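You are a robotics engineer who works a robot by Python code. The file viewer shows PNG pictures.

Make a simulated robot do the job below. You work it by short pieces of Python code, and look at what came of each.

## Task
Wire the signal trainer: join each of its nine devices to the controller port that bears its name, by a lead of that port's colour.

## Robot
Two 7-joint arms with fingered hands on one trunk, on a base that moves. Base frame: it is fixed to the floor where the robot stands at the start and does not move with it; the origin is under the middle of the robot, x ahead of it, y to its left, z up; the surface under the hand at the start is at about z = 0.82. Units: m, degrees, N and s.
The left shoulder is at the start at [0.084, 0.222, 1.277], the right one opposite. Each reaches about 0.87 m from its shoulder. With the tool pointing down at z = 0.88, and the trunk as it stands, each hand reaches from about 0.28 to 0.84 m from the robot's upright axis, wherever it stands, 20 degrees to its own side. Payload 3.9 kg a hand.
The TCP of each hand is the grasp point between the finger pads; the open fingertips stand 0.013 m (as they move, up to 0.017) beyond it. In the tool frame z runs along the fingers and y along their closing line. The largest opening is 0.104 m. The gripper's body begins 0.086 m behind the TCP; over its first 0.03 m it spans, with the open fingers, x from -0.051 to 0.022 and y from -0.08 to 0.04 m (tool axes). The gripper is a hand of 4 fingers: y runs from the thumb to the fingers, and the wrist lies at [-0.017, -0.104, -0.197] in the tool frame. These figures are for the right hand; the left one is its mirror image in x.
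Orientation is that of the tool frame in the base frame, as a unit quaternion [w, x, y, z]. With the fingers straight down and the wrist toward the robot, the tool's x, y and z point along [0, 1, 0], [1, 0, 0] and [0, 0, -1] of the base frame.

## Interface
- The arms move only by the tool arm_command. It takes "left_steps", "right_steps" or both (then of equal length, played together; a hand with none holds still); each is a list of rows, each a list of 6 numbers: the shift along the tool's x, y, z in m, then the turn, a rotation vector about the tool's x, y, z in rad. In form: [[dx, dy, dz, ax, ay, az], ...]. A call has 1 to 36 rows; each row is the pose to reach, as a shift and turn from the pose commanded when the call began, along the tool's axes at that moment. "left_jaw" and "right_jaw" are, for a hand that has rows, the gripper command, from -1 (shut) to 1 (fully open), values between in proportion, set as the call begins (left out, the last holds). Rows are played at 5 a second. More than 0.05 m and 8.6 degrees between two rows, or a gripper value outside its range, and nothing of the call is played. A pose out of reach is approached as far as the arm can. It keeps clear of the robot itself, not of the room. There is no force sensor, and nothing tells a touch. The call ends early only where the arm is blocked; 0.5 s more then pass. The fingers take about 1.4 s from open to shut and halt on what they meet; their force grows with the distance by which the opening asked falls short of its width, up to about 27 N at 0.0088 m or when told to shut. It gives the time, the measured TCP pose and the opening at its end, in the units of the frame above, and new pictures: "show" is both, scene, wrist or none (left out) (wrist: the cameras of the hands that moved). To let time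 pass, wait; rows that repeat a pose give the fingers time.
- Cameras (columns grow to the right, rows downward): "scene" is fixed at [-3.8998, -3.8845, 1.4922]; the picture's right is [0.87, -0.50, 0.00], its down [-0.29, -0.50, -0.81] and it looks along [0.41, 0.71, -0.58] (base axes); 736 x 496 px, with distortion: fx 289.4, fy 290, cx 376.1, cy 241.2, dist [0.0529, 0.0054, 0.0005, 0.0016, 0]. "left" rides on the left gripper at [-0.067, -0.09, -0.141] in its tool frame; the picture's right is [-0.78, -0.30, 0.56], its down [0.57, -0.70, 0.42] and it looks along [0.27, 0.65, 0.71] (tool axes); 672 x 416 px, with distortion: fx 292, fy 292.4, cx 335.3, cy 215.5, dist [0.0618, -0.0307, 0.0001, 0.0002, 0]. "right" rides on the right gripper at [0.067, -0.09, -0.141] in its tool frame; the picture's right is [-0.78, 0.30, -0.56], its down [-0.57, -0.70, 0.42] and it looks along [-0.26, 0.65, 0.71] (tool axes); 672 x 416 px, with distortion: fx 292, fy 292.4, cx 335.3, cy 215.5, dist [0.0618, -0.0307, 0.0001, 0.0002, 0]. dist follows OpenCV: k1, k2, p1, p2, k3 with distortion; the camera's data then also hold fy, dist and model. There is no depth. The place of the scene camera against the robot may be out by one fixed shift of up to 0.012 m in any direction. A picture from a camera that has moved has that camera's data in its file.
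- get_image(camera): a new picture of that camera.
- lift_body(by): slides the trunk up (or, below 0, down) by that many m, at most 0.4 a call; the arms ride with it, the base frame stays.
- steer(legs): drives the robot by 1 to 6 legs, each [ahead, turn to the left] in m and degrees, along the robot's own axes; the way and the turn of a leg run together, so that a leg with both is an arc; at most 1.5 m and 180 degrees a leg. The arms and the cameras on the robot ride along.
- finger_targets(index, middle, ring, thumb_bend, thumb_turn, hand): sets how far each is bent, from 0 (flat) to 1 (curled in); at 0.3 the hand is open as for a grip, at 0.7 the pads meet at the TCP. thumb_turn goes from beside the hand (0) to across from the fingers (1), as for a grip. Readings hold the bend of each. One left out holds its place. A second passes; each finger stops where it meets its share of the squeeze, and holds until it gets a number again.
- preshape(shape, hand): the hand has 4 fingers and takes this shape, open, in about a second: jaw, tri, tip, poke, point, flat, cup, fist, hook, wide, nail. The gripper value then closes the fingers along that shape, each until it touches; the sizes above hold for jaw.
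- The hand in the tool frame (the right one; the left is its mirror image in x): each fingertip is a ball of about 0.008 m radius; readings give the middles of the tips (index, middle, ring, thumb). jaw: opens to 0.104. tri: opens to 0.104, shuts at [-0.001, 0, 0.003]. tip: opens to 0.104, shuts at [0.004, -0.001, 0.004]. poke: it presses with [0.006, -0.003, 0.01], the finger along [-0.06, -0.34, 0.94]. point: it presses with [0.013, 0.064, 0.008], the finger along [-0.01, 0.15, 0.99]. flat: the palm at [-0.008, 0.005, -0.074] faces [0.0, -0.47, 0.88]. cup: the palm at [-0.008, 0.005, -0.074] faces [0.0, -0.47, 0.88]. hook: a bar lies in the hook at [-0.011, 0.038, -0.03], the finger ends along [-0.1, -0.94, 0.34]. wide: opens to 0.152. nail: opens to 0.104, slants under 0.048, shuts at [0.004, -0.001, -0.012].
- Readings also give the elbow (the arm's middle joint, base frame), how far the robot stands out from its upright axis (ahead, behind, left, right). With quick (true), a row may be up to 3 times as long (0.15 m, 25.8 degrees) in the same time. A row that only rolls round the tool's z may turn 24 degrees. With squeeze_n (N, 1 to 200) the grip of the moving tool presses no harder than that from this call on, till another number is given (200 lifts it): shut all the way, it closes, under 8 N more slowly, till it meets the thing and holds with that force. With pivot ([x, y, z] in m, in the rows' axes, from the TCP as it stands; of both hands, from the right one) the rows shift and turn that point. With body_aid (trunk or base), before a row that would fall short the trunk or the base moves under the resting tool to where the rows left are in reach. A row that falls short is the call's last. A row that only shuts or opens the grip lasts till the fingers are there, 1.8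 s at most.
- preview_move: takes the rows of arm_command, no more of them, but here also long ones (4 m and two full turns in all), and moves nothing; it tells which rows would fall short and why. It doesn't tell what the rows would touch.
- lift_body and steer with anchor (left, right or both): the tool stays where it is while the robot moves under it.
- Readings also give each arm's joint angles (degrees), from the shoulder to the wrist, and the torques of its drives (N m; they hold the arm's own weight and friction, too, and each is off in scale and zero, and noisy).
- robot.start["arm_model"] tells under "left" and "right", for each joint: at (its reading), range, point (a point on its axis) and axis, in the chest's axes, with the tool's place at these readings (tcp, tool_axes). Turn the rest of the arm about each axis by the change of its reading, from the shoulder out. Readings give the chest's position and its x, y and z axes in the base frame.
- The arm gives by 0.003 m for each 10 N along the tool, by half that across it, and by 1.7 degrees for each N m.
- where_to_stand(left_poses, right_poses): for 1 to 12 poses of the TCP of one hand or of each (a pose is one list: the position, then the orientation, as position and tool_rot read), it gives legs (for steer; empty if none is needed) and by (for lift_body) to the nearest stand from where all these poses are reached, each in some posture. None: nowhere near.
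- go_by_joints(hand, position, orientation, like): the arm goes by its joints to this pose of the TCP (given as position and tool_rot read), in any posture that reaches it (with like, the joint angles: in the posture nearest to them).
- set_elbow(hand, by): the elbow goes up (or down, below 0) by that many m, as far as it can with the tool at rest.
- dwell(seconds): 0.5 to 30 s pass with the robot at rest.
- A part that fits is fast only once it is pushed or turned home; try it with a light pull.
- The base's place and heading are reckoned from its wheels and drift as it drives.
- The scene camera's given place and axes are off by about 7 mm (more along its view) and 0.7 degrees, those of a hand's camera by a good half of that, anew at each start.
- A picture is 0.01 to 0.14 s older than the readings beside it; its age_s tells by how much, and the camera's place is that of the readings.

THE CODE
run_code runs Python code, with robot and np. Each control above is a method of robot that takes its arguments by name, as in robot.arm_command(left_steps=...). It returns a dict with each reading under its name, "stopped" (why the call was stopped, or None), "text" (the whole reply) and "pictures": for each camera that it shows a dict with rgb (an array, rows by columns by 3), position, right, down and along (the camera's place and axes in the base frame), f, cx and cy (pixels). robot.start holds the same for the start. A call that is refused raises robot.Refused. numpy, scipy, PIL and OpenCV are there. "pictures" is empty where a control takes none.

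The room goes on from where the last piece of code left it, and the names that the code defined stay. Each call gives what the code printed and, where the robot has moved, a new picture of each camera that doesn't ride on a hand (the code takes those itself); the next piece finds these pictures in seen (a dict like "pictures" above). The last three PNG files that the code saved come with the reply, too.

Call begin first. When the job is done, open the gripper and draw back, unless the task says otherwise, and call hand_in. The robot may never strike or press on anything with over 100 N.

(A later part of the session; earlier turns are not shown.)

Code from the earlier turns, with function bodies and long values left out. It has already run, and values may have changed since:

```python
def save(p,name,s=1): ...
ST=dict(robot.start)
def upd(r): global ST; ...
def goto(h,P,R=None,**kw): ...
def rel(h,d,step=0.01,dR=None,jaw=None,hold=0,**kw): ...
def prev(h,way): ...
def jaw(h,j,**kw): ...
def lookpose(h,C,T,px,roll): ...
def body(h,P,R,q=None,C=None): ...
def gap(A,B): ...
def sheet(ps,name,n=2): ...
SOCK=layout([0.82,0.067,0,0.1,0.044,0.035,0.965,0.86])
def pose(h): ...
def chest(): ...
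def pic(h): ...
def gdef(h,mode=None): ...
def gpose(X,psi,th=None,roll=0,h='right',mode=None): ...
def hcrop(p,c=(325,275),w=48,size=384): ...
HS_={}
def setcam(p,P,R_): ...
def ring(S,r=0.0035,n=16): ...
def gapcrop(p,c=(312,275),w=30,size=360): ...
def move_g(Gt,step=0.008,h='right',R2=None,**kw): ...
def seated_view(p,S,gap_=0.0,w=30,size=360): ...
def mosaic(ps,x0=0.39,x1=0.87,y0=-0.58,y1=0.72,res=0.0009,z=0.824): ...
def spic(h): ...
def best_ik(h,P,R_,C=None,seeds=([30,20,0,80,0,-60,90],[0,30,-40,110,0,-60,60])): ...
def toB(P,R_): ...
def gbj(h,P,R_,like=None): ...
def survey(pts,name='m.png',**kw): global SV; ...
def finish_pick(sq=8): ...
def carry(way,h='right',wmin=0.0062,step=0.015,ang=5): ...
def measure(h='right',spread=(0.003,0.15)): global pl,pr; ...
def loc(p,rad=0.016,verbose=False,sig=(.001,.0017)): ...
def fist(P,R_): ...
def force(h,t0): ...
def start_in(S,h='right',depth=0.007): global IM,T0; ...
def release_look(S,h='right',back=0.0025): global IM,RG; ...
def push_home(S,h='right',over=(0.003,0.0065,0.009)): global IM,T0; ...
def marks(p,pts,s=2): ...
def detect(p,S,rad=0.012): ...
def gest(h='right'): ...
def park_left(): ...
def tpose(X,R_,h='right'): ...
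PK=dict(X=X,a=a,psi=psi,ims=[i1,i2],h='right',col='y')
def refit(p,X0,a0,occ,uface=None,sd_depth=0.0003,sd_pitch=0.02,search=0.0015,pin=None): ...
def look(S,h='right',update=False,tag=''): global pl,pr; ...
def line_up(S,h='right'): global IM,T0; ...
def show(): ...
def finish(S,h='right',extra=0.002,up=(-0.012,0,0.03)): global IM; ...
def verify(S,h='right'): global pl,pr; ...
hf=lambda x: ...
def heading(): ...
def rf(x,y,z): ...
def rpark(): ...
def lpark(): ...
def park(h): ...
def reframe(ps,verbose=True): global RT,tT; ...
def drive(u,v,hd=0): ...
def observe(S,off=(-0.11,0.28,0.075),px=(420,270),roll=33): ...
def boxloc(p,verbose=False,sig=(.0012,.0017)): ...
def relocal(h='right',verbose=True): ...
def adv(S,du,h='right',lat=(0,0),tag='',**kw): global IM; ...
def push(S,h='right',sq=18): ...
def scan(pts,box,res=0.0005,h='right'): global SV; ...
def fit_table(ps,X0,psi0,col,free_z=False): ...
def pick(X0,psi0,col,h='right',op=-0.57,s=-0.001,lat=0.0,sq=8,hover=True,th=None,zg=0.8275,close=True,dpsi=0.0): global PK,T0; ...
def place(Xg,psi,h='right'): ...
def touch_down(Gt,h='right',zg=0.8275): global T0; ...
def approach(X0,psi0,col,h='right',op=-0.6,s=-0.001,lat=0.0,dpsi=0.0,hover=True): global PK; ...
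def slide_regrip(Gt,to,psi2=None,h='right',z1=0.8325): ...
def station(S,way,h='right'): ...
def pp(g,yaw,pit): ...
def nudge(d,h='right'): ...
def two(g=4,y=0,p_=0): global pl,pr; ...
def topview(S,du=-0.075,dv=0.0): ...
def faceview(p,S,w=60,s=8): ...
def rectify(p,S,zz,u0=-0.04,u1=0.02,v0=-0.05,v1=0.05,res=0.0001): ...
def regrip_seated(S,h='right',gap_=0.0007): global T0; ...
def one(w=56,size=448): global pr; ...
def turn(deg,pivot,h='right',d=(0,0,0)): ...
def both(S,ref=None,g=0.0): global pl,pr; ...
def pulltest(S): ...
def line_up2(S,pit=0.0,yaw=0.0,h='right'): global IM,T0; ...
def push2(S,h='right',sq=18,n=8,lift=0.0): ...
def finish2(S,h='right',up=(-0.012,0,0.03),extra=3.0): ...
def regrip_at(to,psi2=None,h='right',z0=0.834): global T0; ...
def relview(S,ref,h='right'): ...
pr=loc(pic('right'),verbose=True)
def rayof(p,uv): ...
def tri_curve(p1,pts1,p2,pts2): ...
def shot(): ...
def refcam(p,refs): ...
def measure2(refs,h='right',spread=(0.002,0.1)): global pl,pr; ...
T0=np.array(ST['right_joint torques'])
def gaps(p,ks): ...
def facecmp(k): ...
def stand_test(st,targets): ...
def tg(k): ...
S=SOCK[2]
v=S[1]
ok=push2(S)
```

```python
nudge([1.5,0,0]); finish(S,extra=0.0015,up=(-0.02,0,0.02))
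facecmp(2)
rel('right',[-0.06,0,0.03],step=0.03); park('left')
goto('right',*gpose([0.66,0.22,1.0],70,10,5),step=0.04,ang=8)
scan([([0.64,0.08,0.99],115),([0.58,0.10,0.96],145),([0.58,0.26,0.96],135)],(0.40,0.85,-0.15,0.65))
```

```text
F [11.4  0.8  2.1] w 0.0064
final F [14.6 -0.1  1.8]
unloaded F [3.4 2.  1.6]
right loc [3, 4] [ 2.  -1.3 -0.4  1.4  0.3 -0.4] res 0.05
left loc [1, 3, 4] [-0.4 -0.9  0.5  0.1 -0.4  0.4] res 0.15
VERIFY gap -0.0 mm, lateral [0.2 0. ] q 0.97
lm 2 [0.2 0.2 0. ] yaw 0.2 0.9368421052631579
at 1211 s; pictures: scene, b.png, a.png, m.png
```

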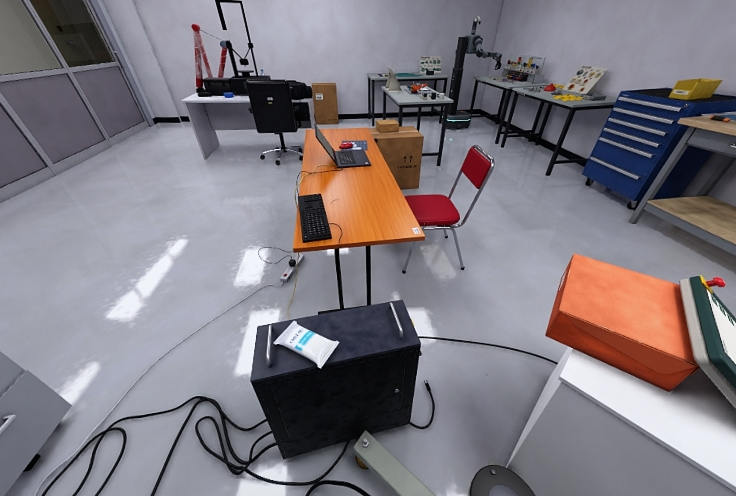

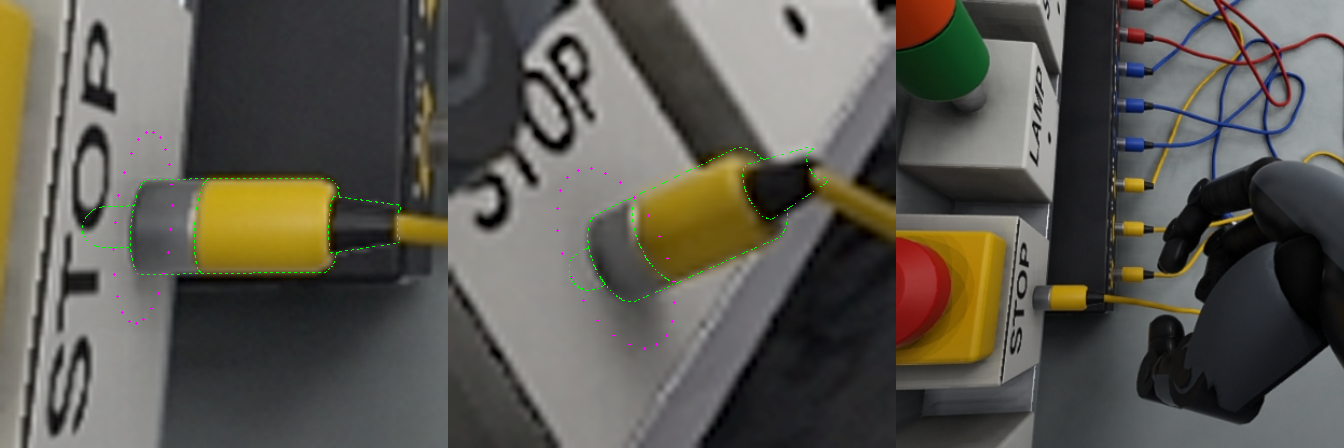

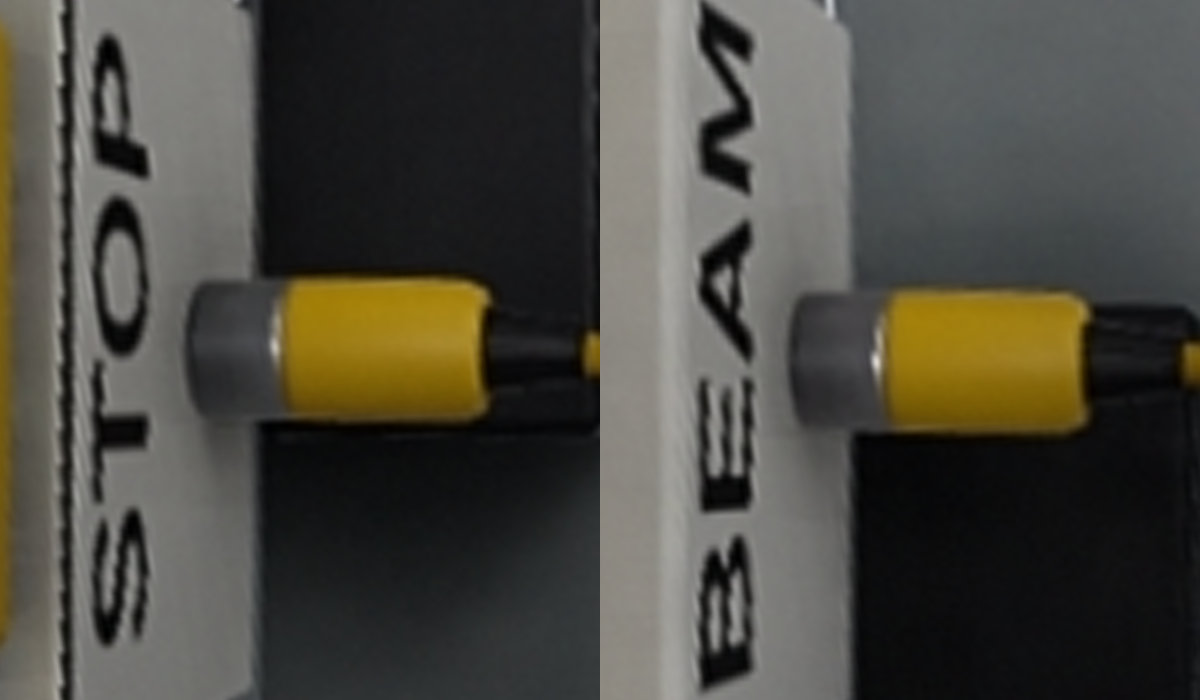

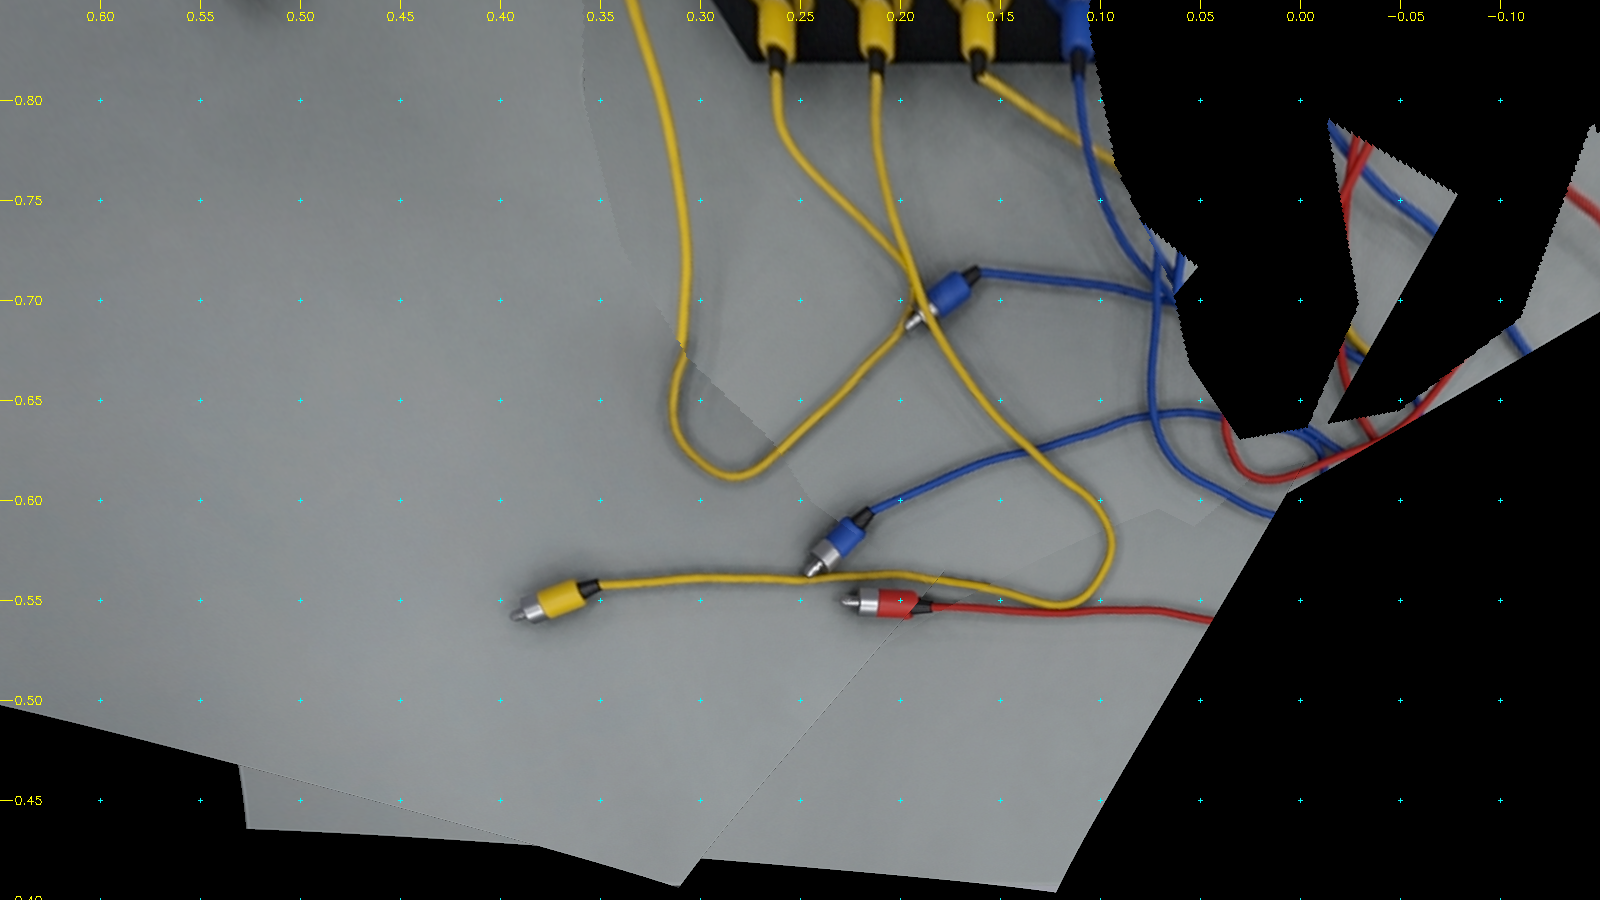

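```python
pick((0.55,0.371),110,'y',op=-0.57)
W=[([0.57,0.37,0.90],100,0),([0.64,0.39,1.02],70,5),([0.70,0.46,1.01],25,15),([0.75,0.467,0.969],-4,20),([0.775,0.467,0.969],-4,20)]
print(prev('right',[gpose(w[0],w[1],None,w[2]) for w in W]+[gpose([0.85,0.467,0.969],-9,None,20)]))
```

```text
2nd fit [0.1 0.9 0. ]
plug at [0.5527 0.3665 0.8268] psi 110.9
  z 0.8275 read 0.8286 F [-0.2  1.4 -5.8]
down [-23.  37. -17. 113.  46. -43.  13.]
width 0.0143 0.0099 [0.0081, 0.01, -0.0127] [0.0003, -0.0148, -0.0148]
every row is in reach
right fingertips at the last pose, as now bent (base frame): [[0.949, 0.117, 0.965], [0.924, 0.139, 1.0], [0.911, 0.155, 1.001], [0.959, 0.139, 0.975]]
at 1218 s; pictures: scene, a.png
```

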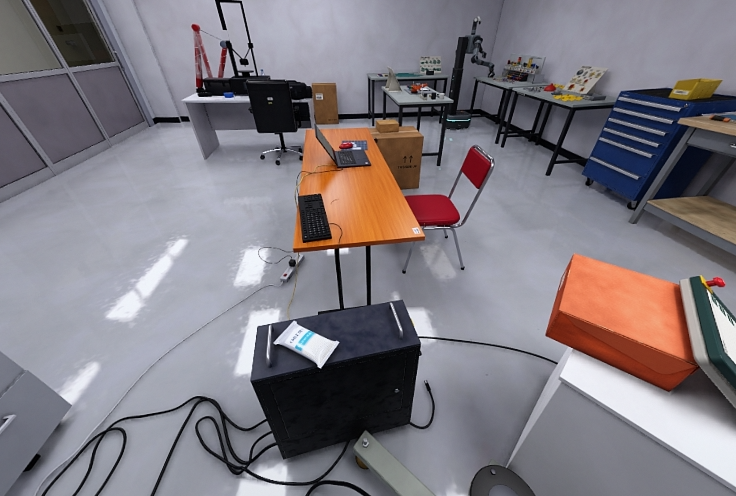

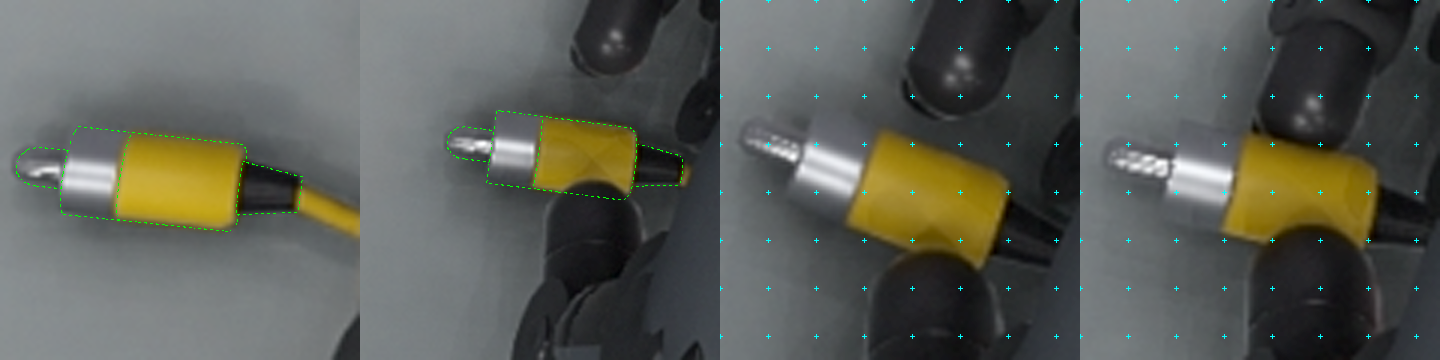

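```python
a0=hcrop(pic('right'),(335,272),45,360)
jaw('right',-1,squeeze_n=12); print(ST['right_width'],ST['right_fingertips'][0],ST['right_fingertips'][3]); a1=hcrop(pic('right'),(335,272),45,360)
upd(robot.dwell(seconds=0.5)); a2=hcrop(pic('right'),(335,272),45,360); print(ST['right_width'])
sheet([a0,a1,a2],'a.png',3)
```

```text
0.0085 [0.0081, 0.01, -0.0127] [-0.0003, -0.0147, -0.0128]
0.0079
at 1219 s; pictures: scene, a.png
```

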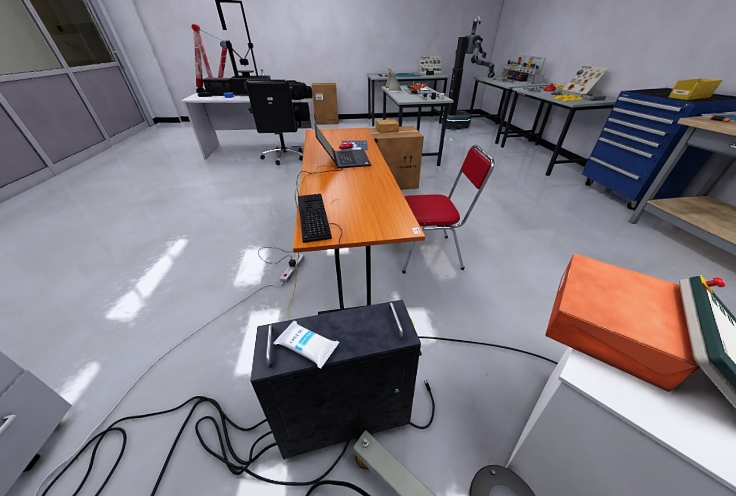

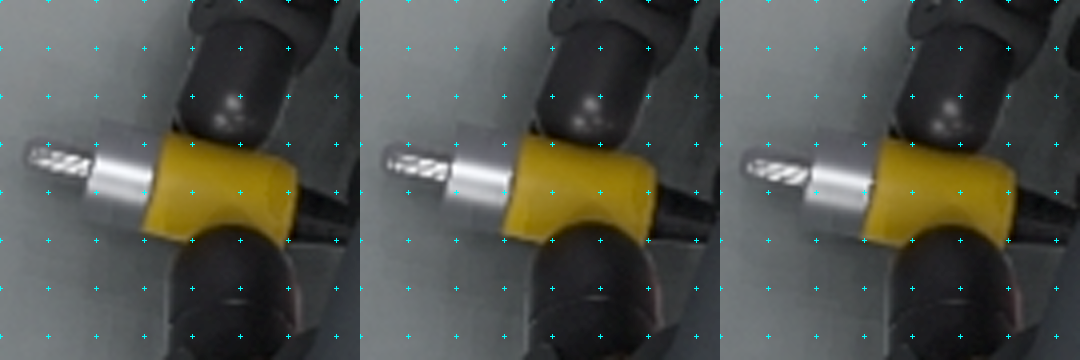

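```python
upd(robot.dwell(seconds=0.5))
print(pose('right')[0],ST['right_width'],ST['right_shape'],pose('left')[0],chest()[0],heading()); print(W)
save(pic('right'),'a.png',2)
```

```text
[0.5512 0.3707 0.8274] 0.0079 nail [0.6375 0.9073 1.0538] [0.1718 0.5943 1.3321] 0.33432448750520066
[([0.57, 0.37, 0.9], 100, 0), ([0.64, 0.39, 1.02], 70, 5), ([0.7, 0.46, 1.01], 25, 15), ([0.75, 0.467, 0.969], -4, 20), ([0.775, 0.467, 0.969], -4, 20)]
at 1220 s; pictures: scene, a.png
```

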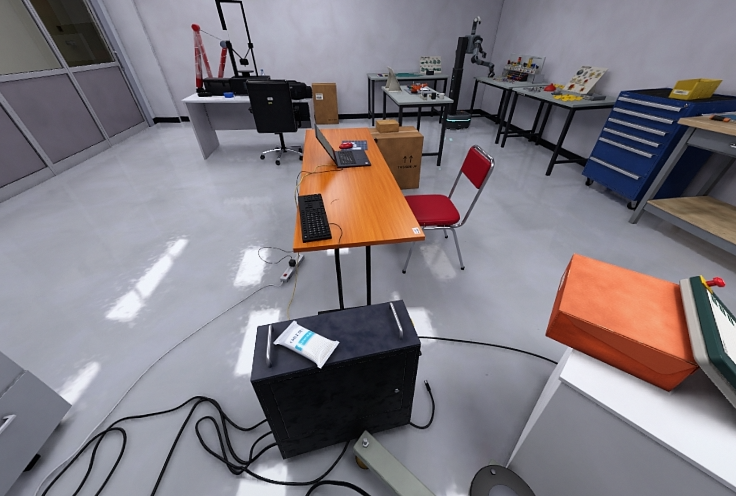

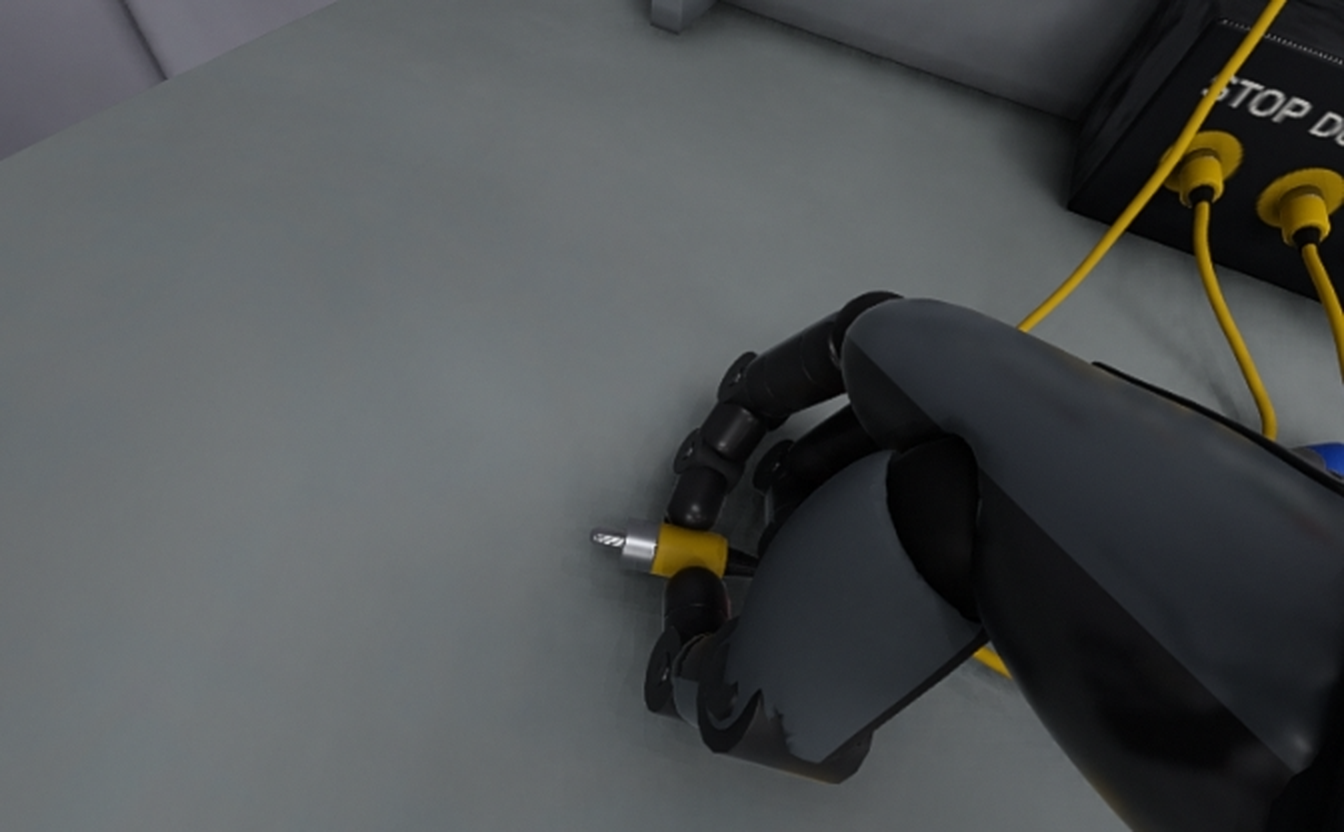

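```python
S=SOCK[0]; v=S[1]
station(S,W[:3]+[([0.75,v,0.969],0,20),([0.775,v,0.969],0,20)])
```

```text
[0.57, 0.37, 0.9] 0.0079 [-27  33 -12 125  34 -52  30]
[0.64, 0.39, 1.02] 0.0078 [-10  19 -15 132   6 -84  66]
[0.7, 0.46, 1.01] 0.0084 [  11   13  -31  113   -7 -105  122]
[0.75, np.float64(0.467), 0.969] 0.0084 [  20    8  -30   94   -4 -105  149]
[0.775, np.float64(0.467), 0.969] 0.0084 [  25    8  -29   88   -1 -103  148]
obs [0.7794 0.6018 1.0205] zmin 1.002 umax 0.825 gap 0.074
left [ 26.  19. -14.  78. 109. -60. -77.]
right loc [0, 1] [ 1.8 -0.2  0.9  0.5  0.4 -1.2] res 0.05
left loc [0, 1] [ 0.1 -0.3  0.2  0.2 -0.3 -0.1] res 0.05
 plug [0.7756 0.467  0.9665] yaw -2.3 pitch 4.0 tip [0.8001 0.466  0.9682] [(184, 196), (79, 91)] rms 0.49 sd [0.0503 0.0407 0.1059 0.1619 0.4413]
  in grip (along,side,down) mm [ 1.1153 -1.0375  3.0418] angles [ 0.9903 -4.9634]
at 1232 s; pictures: scene, a.png
```

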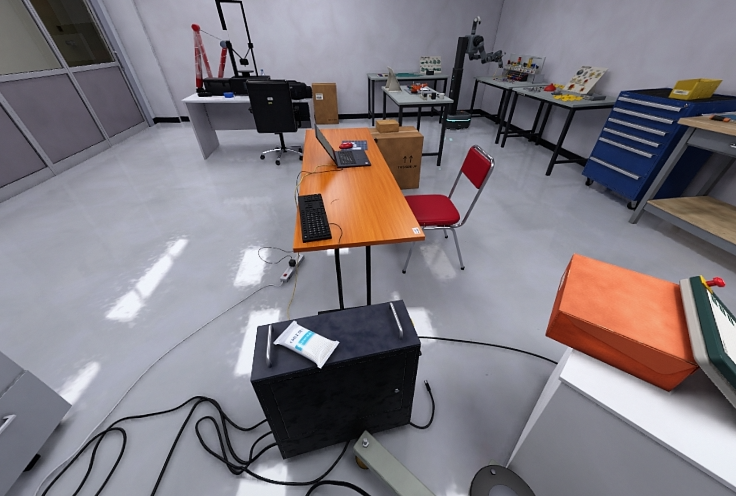

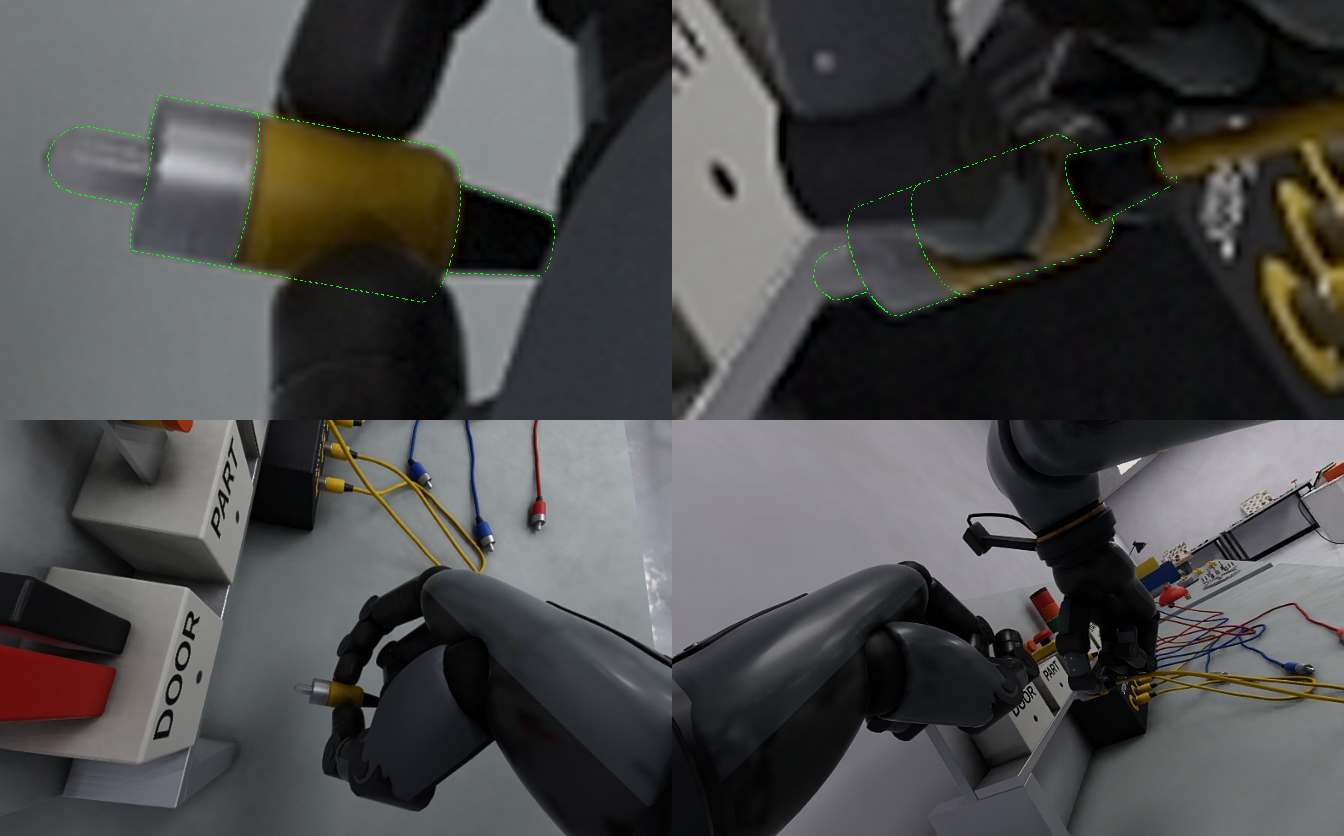

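```python
line_up2(S,1.5,-1.5)
ok=push2(S); print(ok); save(pr,'b.png',2)
```

```text
pre lm [] slip [-0.1  0.   0. ] yaw -0.3 pitch 1.1 tipc-sock [-8.1 -0.2  0.5] gap 14.1 w 0.0084 q 0.98
 cmd 3.0 F [2.8 0.4 0.1] lm [] slip [-0.5 -0.1  0.1] yaw 0.4 pitch 1.3 tipc-sock [-1.3 -0.1  1.8] gap 7.3 w 0.0083 q 0.90
 cmd 6.0 F [4.4 2.  0.4] lm [] slip [-0.9 -0.2  0.2] yaw 3.3 pitch 1.1 tipc-sock [-0.6 -0.3  0.7] gap 6.6 w 0.0077 q 0.90
F [4.5 2.8 1.7] w 0.0056 None
 cmd 8.4 F [7.  3.5 1.7] lm [] slip [-0.5  0.   0.1] yaw 0.7 pitch 1.1 tipc-sock [ 0.7 -0.3 -0.1] gap 5.3 w 0.0056 q 0.91
      gap by reading 2.4
 cmd 10.8 F [8.7 3.7 2.2] lm [] slip [-0.4 -0.1  0.1] yaw 1.3 pitch 1.0 tipc-sock [ 1.5 -0.3  0.1] gap 4.5 w 0.0056 q 0.87
      gap by reading 2.0
 cmd 13.2 F [10.4  3.4  2.5] lm [] slip [-0.5  0.   0.1] yaw 2.6 pitch 0.9 tipc-sock [ 2.3 -0.1  0.4] gap 3.7 w 0.0055 q 0.85
      gap by reading 1.9
F [10.   4.   2.3] w 0.0055 None
 cmd 15.6 F [8.5 4.1 1.8] lm [] slip [ 0.  -0.1 -0. ] yaw 0.2 pitch 0.9 tipc-sock [ 5.7 -0.4  0.4] gap 0.3 w 0.0055 q 0.85
      gap by reading -2.0
True
at 1242 s; pictures: scene, a.png, b.png
```

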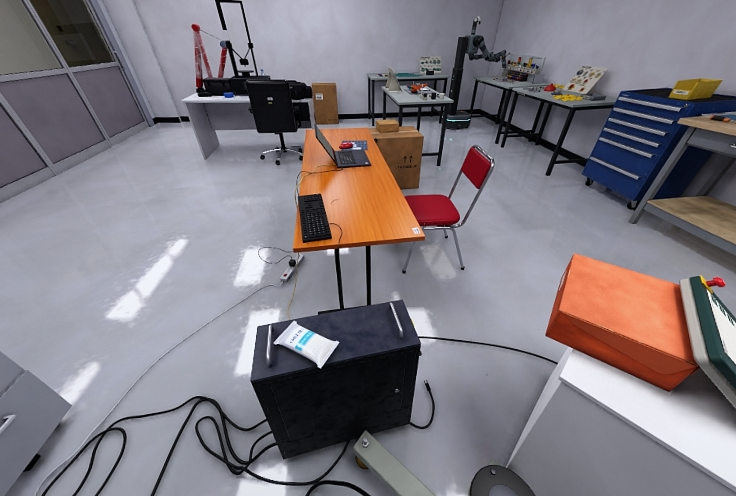

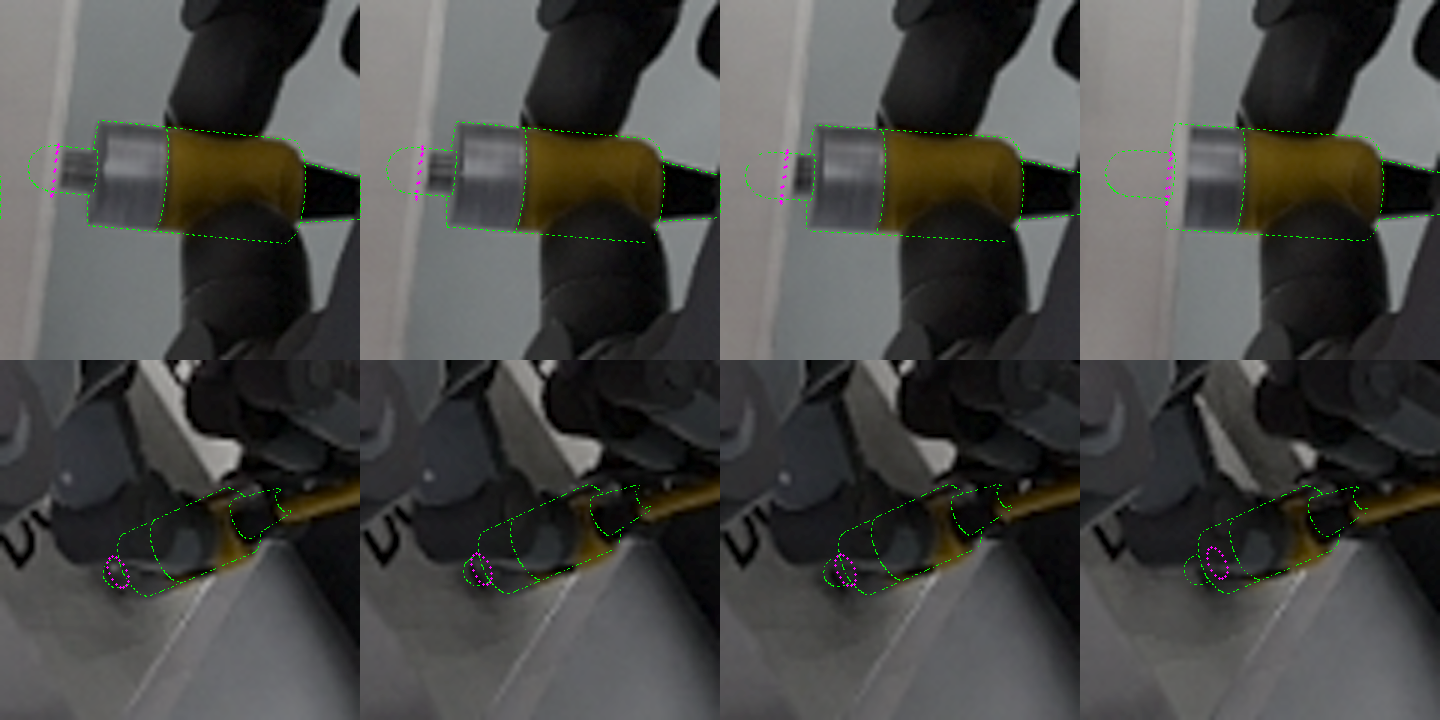

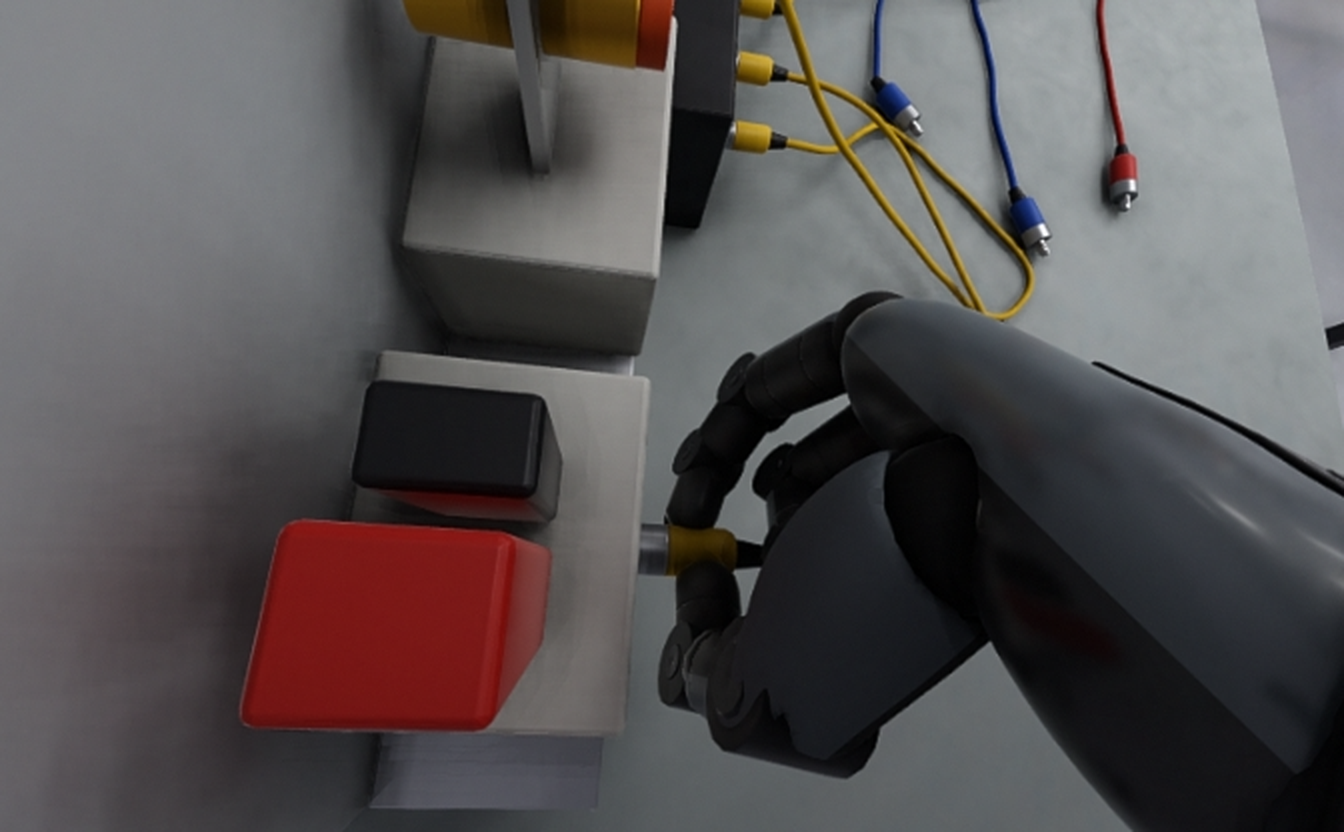

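```python
nudge([2.0,0,0]); finish(S,extra=0.0015,up=(-0.02,0,0.02))
facecmp(0)
rel('right',[-0.06,0,0.04],step=0.03); park('left')
goto('right',*gpose([0.66,0.24,1.01],70,10,5),step=0.04,ang=8)
scan([([0.66,0.05,0.99],110),([0.58,0.08,0.96],145),([0.60,0.26,0.97],135)],(0.40,0.85,-0.15,0.65))
```

```text
F [11.8  4.   2.4] w 0.0055
final F [13.2  3.9  1.3]
unloaded F [1.  3.6 0.6]
right loc [1] [ 1.4  0.   0.3 -0.1  0.5  0.2] res 0.01
left loc [1] [ 0.3 -0.4  0.   0.5  0.4 -0.1] res 0.02
VERIFY gap 0.1 mm, lateral [ 0.5 -0. ] q 0.96
lm 1 [ 0.   0.3 -0. ] yaw -0.1 0.9414893617021277
at 1261 s; pictures: scene, b.png, a.png, m.png
```

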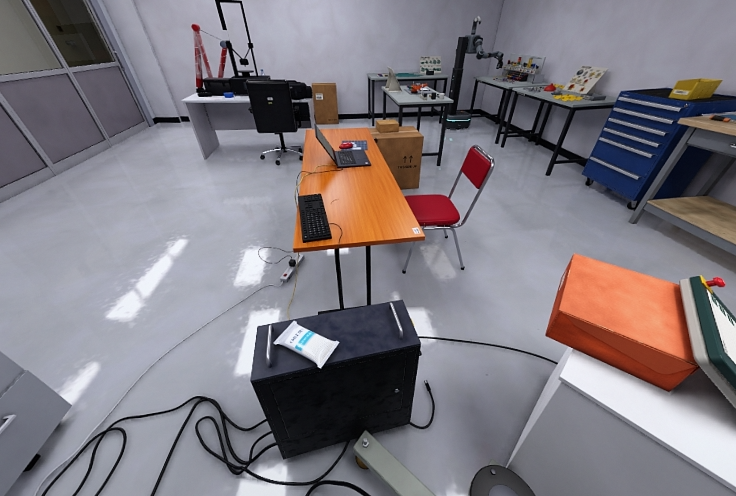

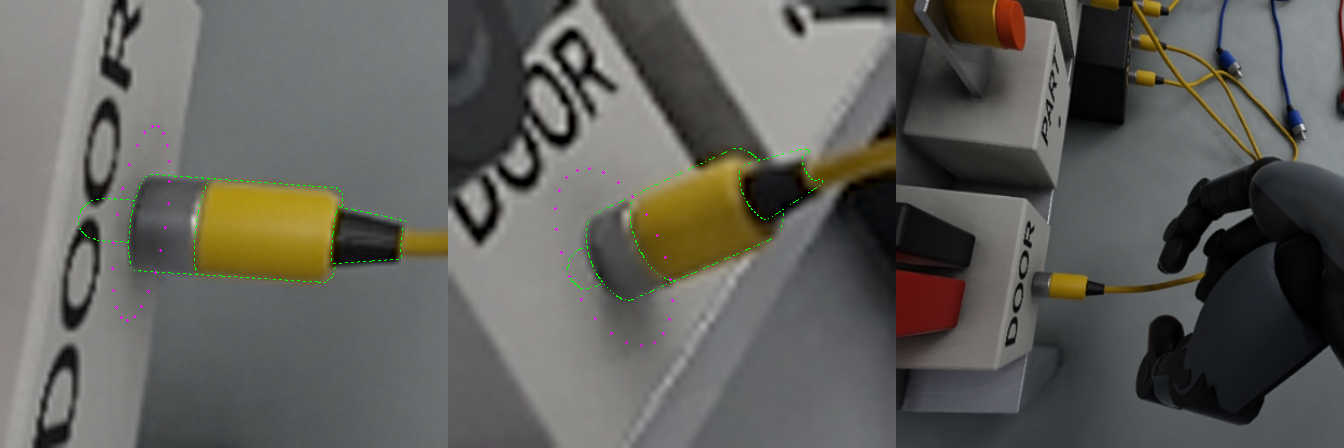

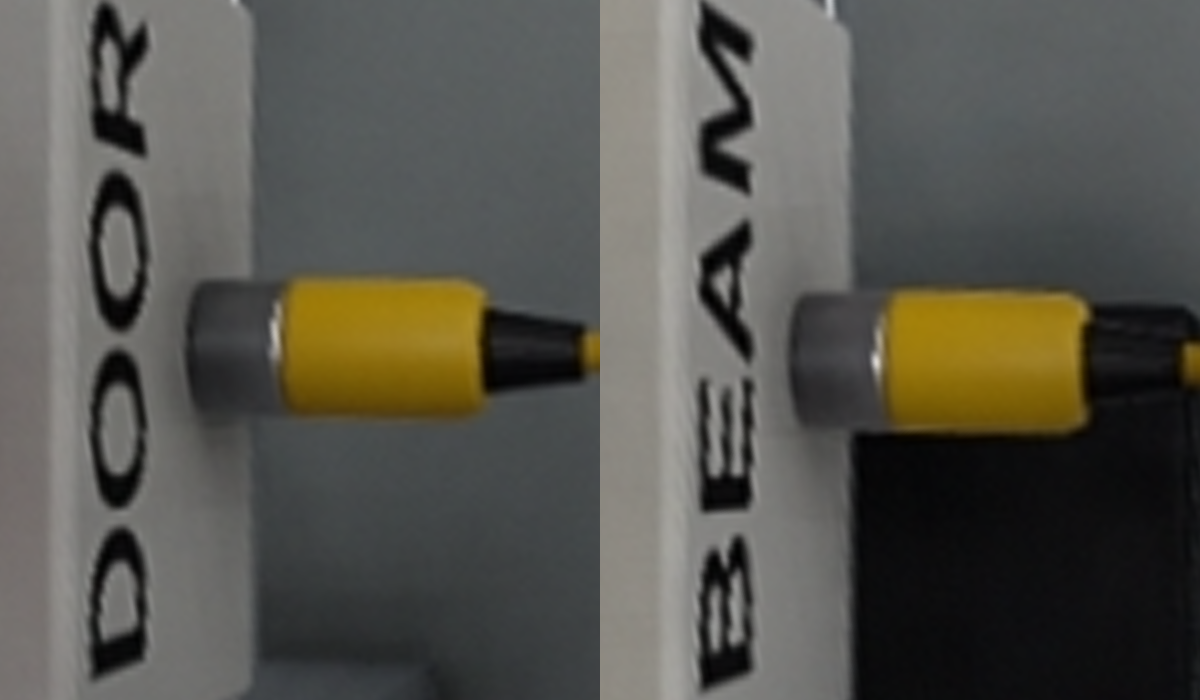

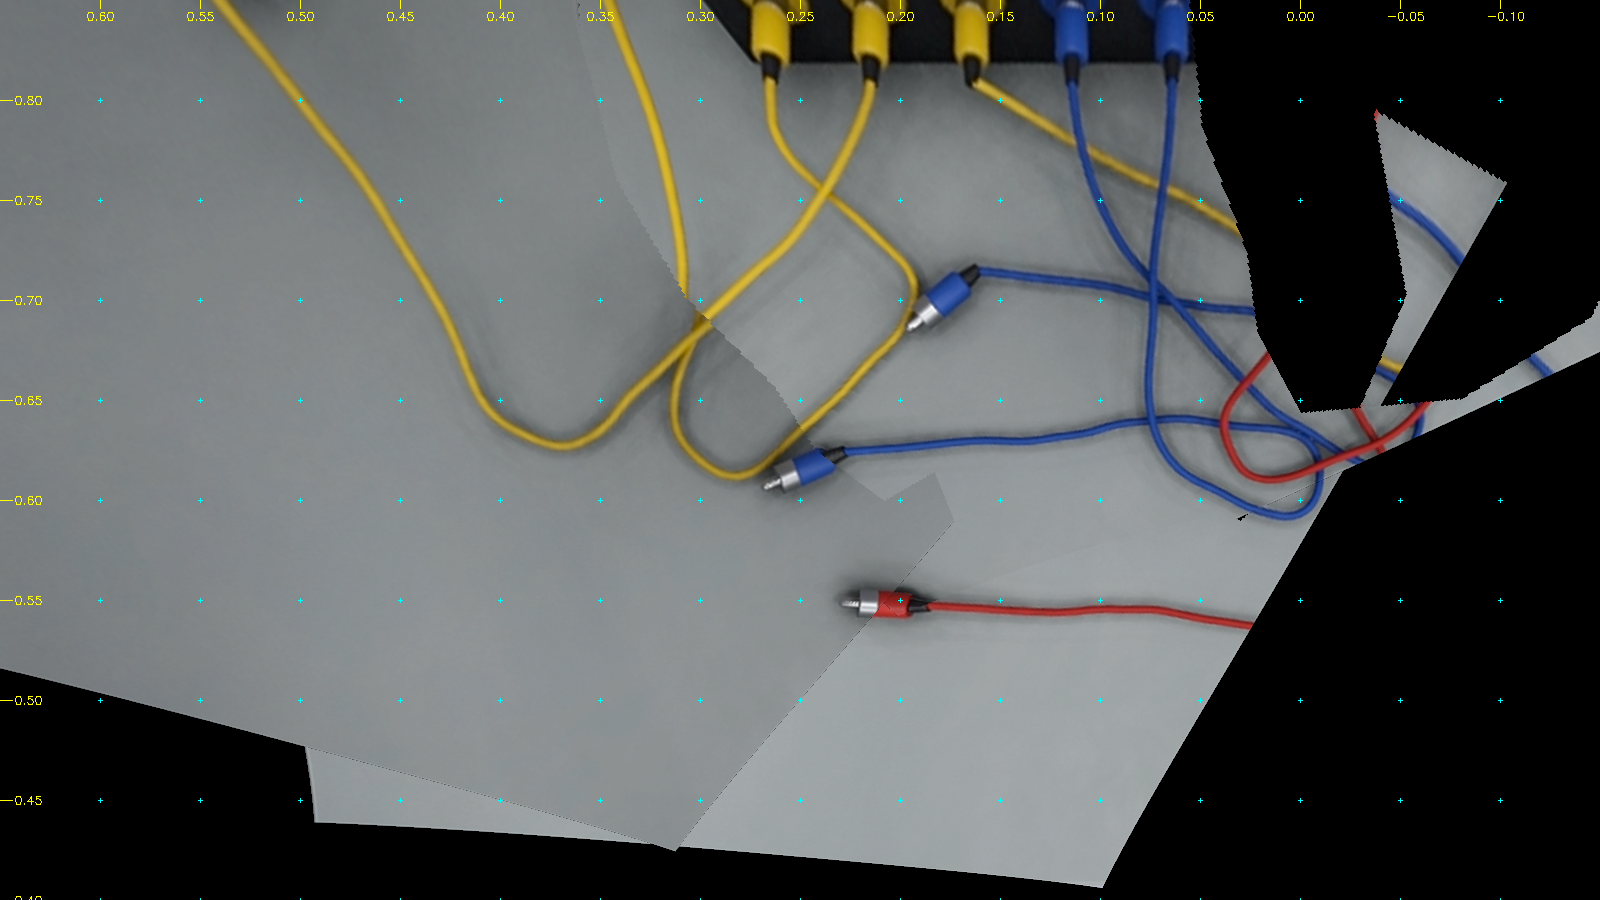

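```python
def light_pick(X0,psi0,col,z1=0.8335,op=-0.6,**kw):
    global T0
    Gt=approach(X0,psi0,col,op=op,**kw); T0=np.array(ST['right_joint torques'])
    move_g([Gt[0],Gt[1],z1],0.005); print('read %.4f'%(pose('right')[0]+pose('right')[1]@gdef('right')[0])[2],force('right',T0).round(1))
    PK['ims'].append(hcrop(pic('right'),(335,272),45,360))
    jaw('right',-1,squeeze_n=6); print(ST['right_width']); move_g([Gt[0],Gt[1],0.840],0.004); PK['ims'].append(hcrop(pic('right'),(335,272),45,360)); print(ST['right_width'])
    sheet(PK['ims'],'a.png',3); return Gt
light_pick((0.616,0.245),112,'b',z1=0.833)
```

```text
plug at [0.6173 0.2455 0.8268] psi 113.5
read 0.8334 [ 2.   1.  -2.1]
0.0073
0.0063
at 1266 s; pictures: scene, a.png
```

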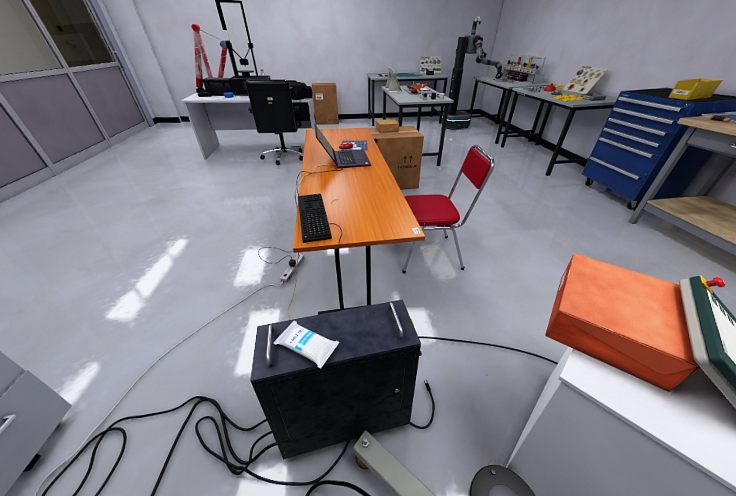

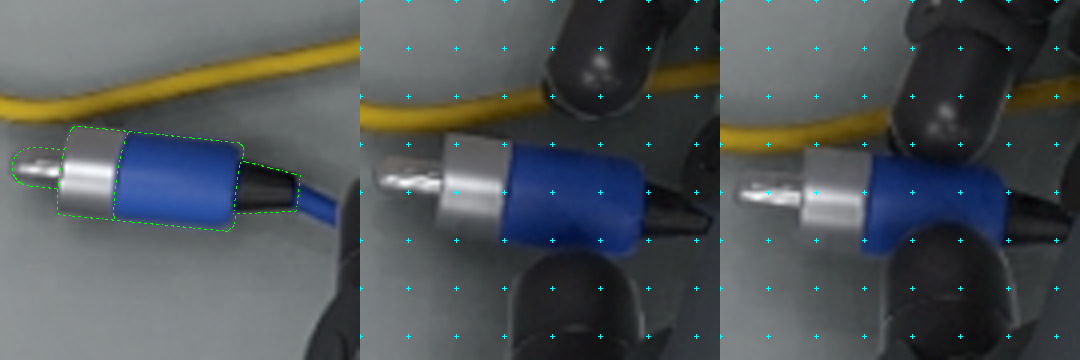

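```python
HS_['P'],HS_['R']=pose('right'); move_g([0.60,0.275,0.841],0.008)
regrip_at((0.568,0.288),105,z0=0.8335)
```

```text
read 0.8307 [-0.4 -0.2 -1.3]
read 0.8296 [-1.  -0.1 -2.9]
width 0.0117 0.0089 [0.0078, 0.0103, -0.0121] [-0.0002, -0.0152, -0.0128]
at 1274 s; pictures: scene, a.png
```

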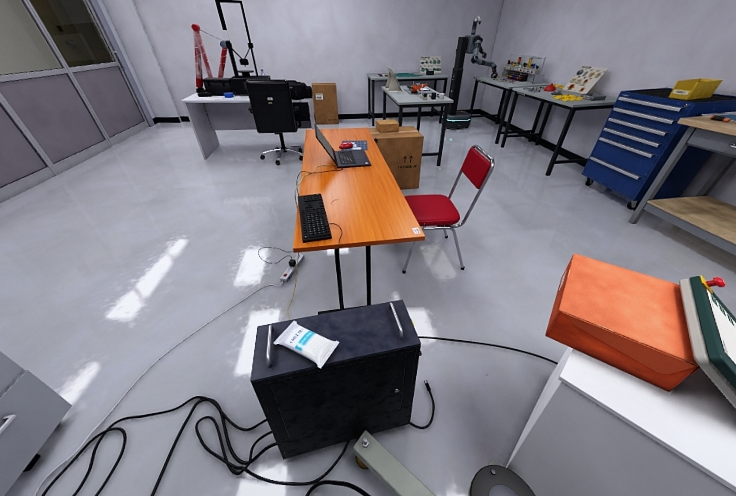

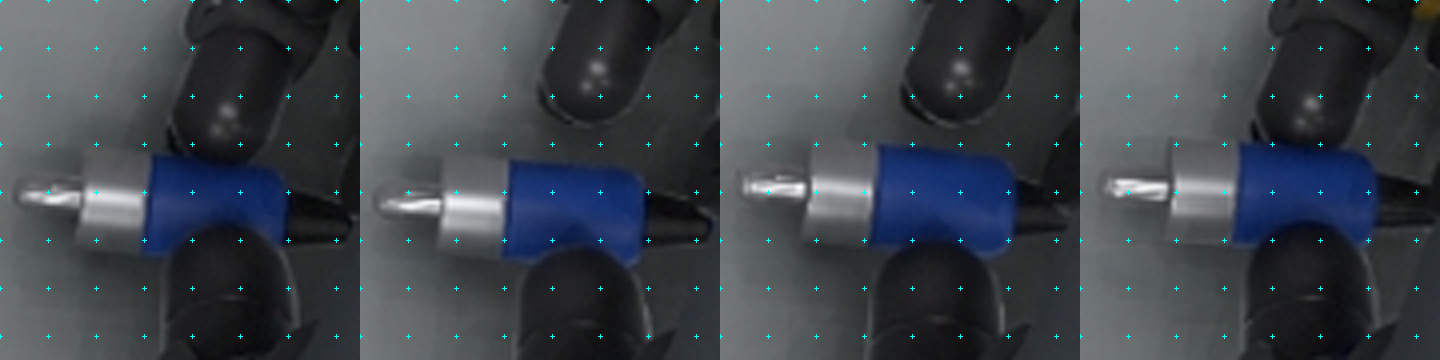

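```python
ok=carry([([0.58,0.28,0.90],100,0),([0.64,0.25,1.0],75,5),([0.69,0.30,1.02],45,12)],wmin=0.0052)
T_=np.array([0.68,0.14,0.85]); P,R_=lookpose('left',[0.62,0.62,1.06],T_,(470,250),25); A=fist(P,R_)
print(P,gap(A,body('right',*pose('right'),ST['right_joint angles'])),(A[:,2]-A[:,3]).min(),(A[:,0]+A[:,3]).max(),prev('left',[(P,R_)])[:60])
if gap(A,body('right',*pose('right'),ST['right_joint angles']))>0.03 and (A[:,2]-A[:,3]).min()>0.94:
    goto('left',P,R_,step=0.04,ang=8); save(pic('left'),'a.png',2)
save(pic('right'),'b.png',2)
```

```text
[0.58, 0.28, 0.9] 0.0089 [-25  36   0 118  51 -53  17]
[0.64, 0.25, 1.0] 0.0089 [-16  35   5 125  35 -72  51]
[0.69, 0.3, 1.02] 0.0089 [ -1  25  -6 122  12 -92  86]
[0.7136 0.475  1.009 ] 0.13384573790739396 0.9983642746684137 0.7691600034027503 every row is in reach
left fingertips at the last pose, as n
at 1283 s; pictures: scene, c.png, a.png, b.png
```

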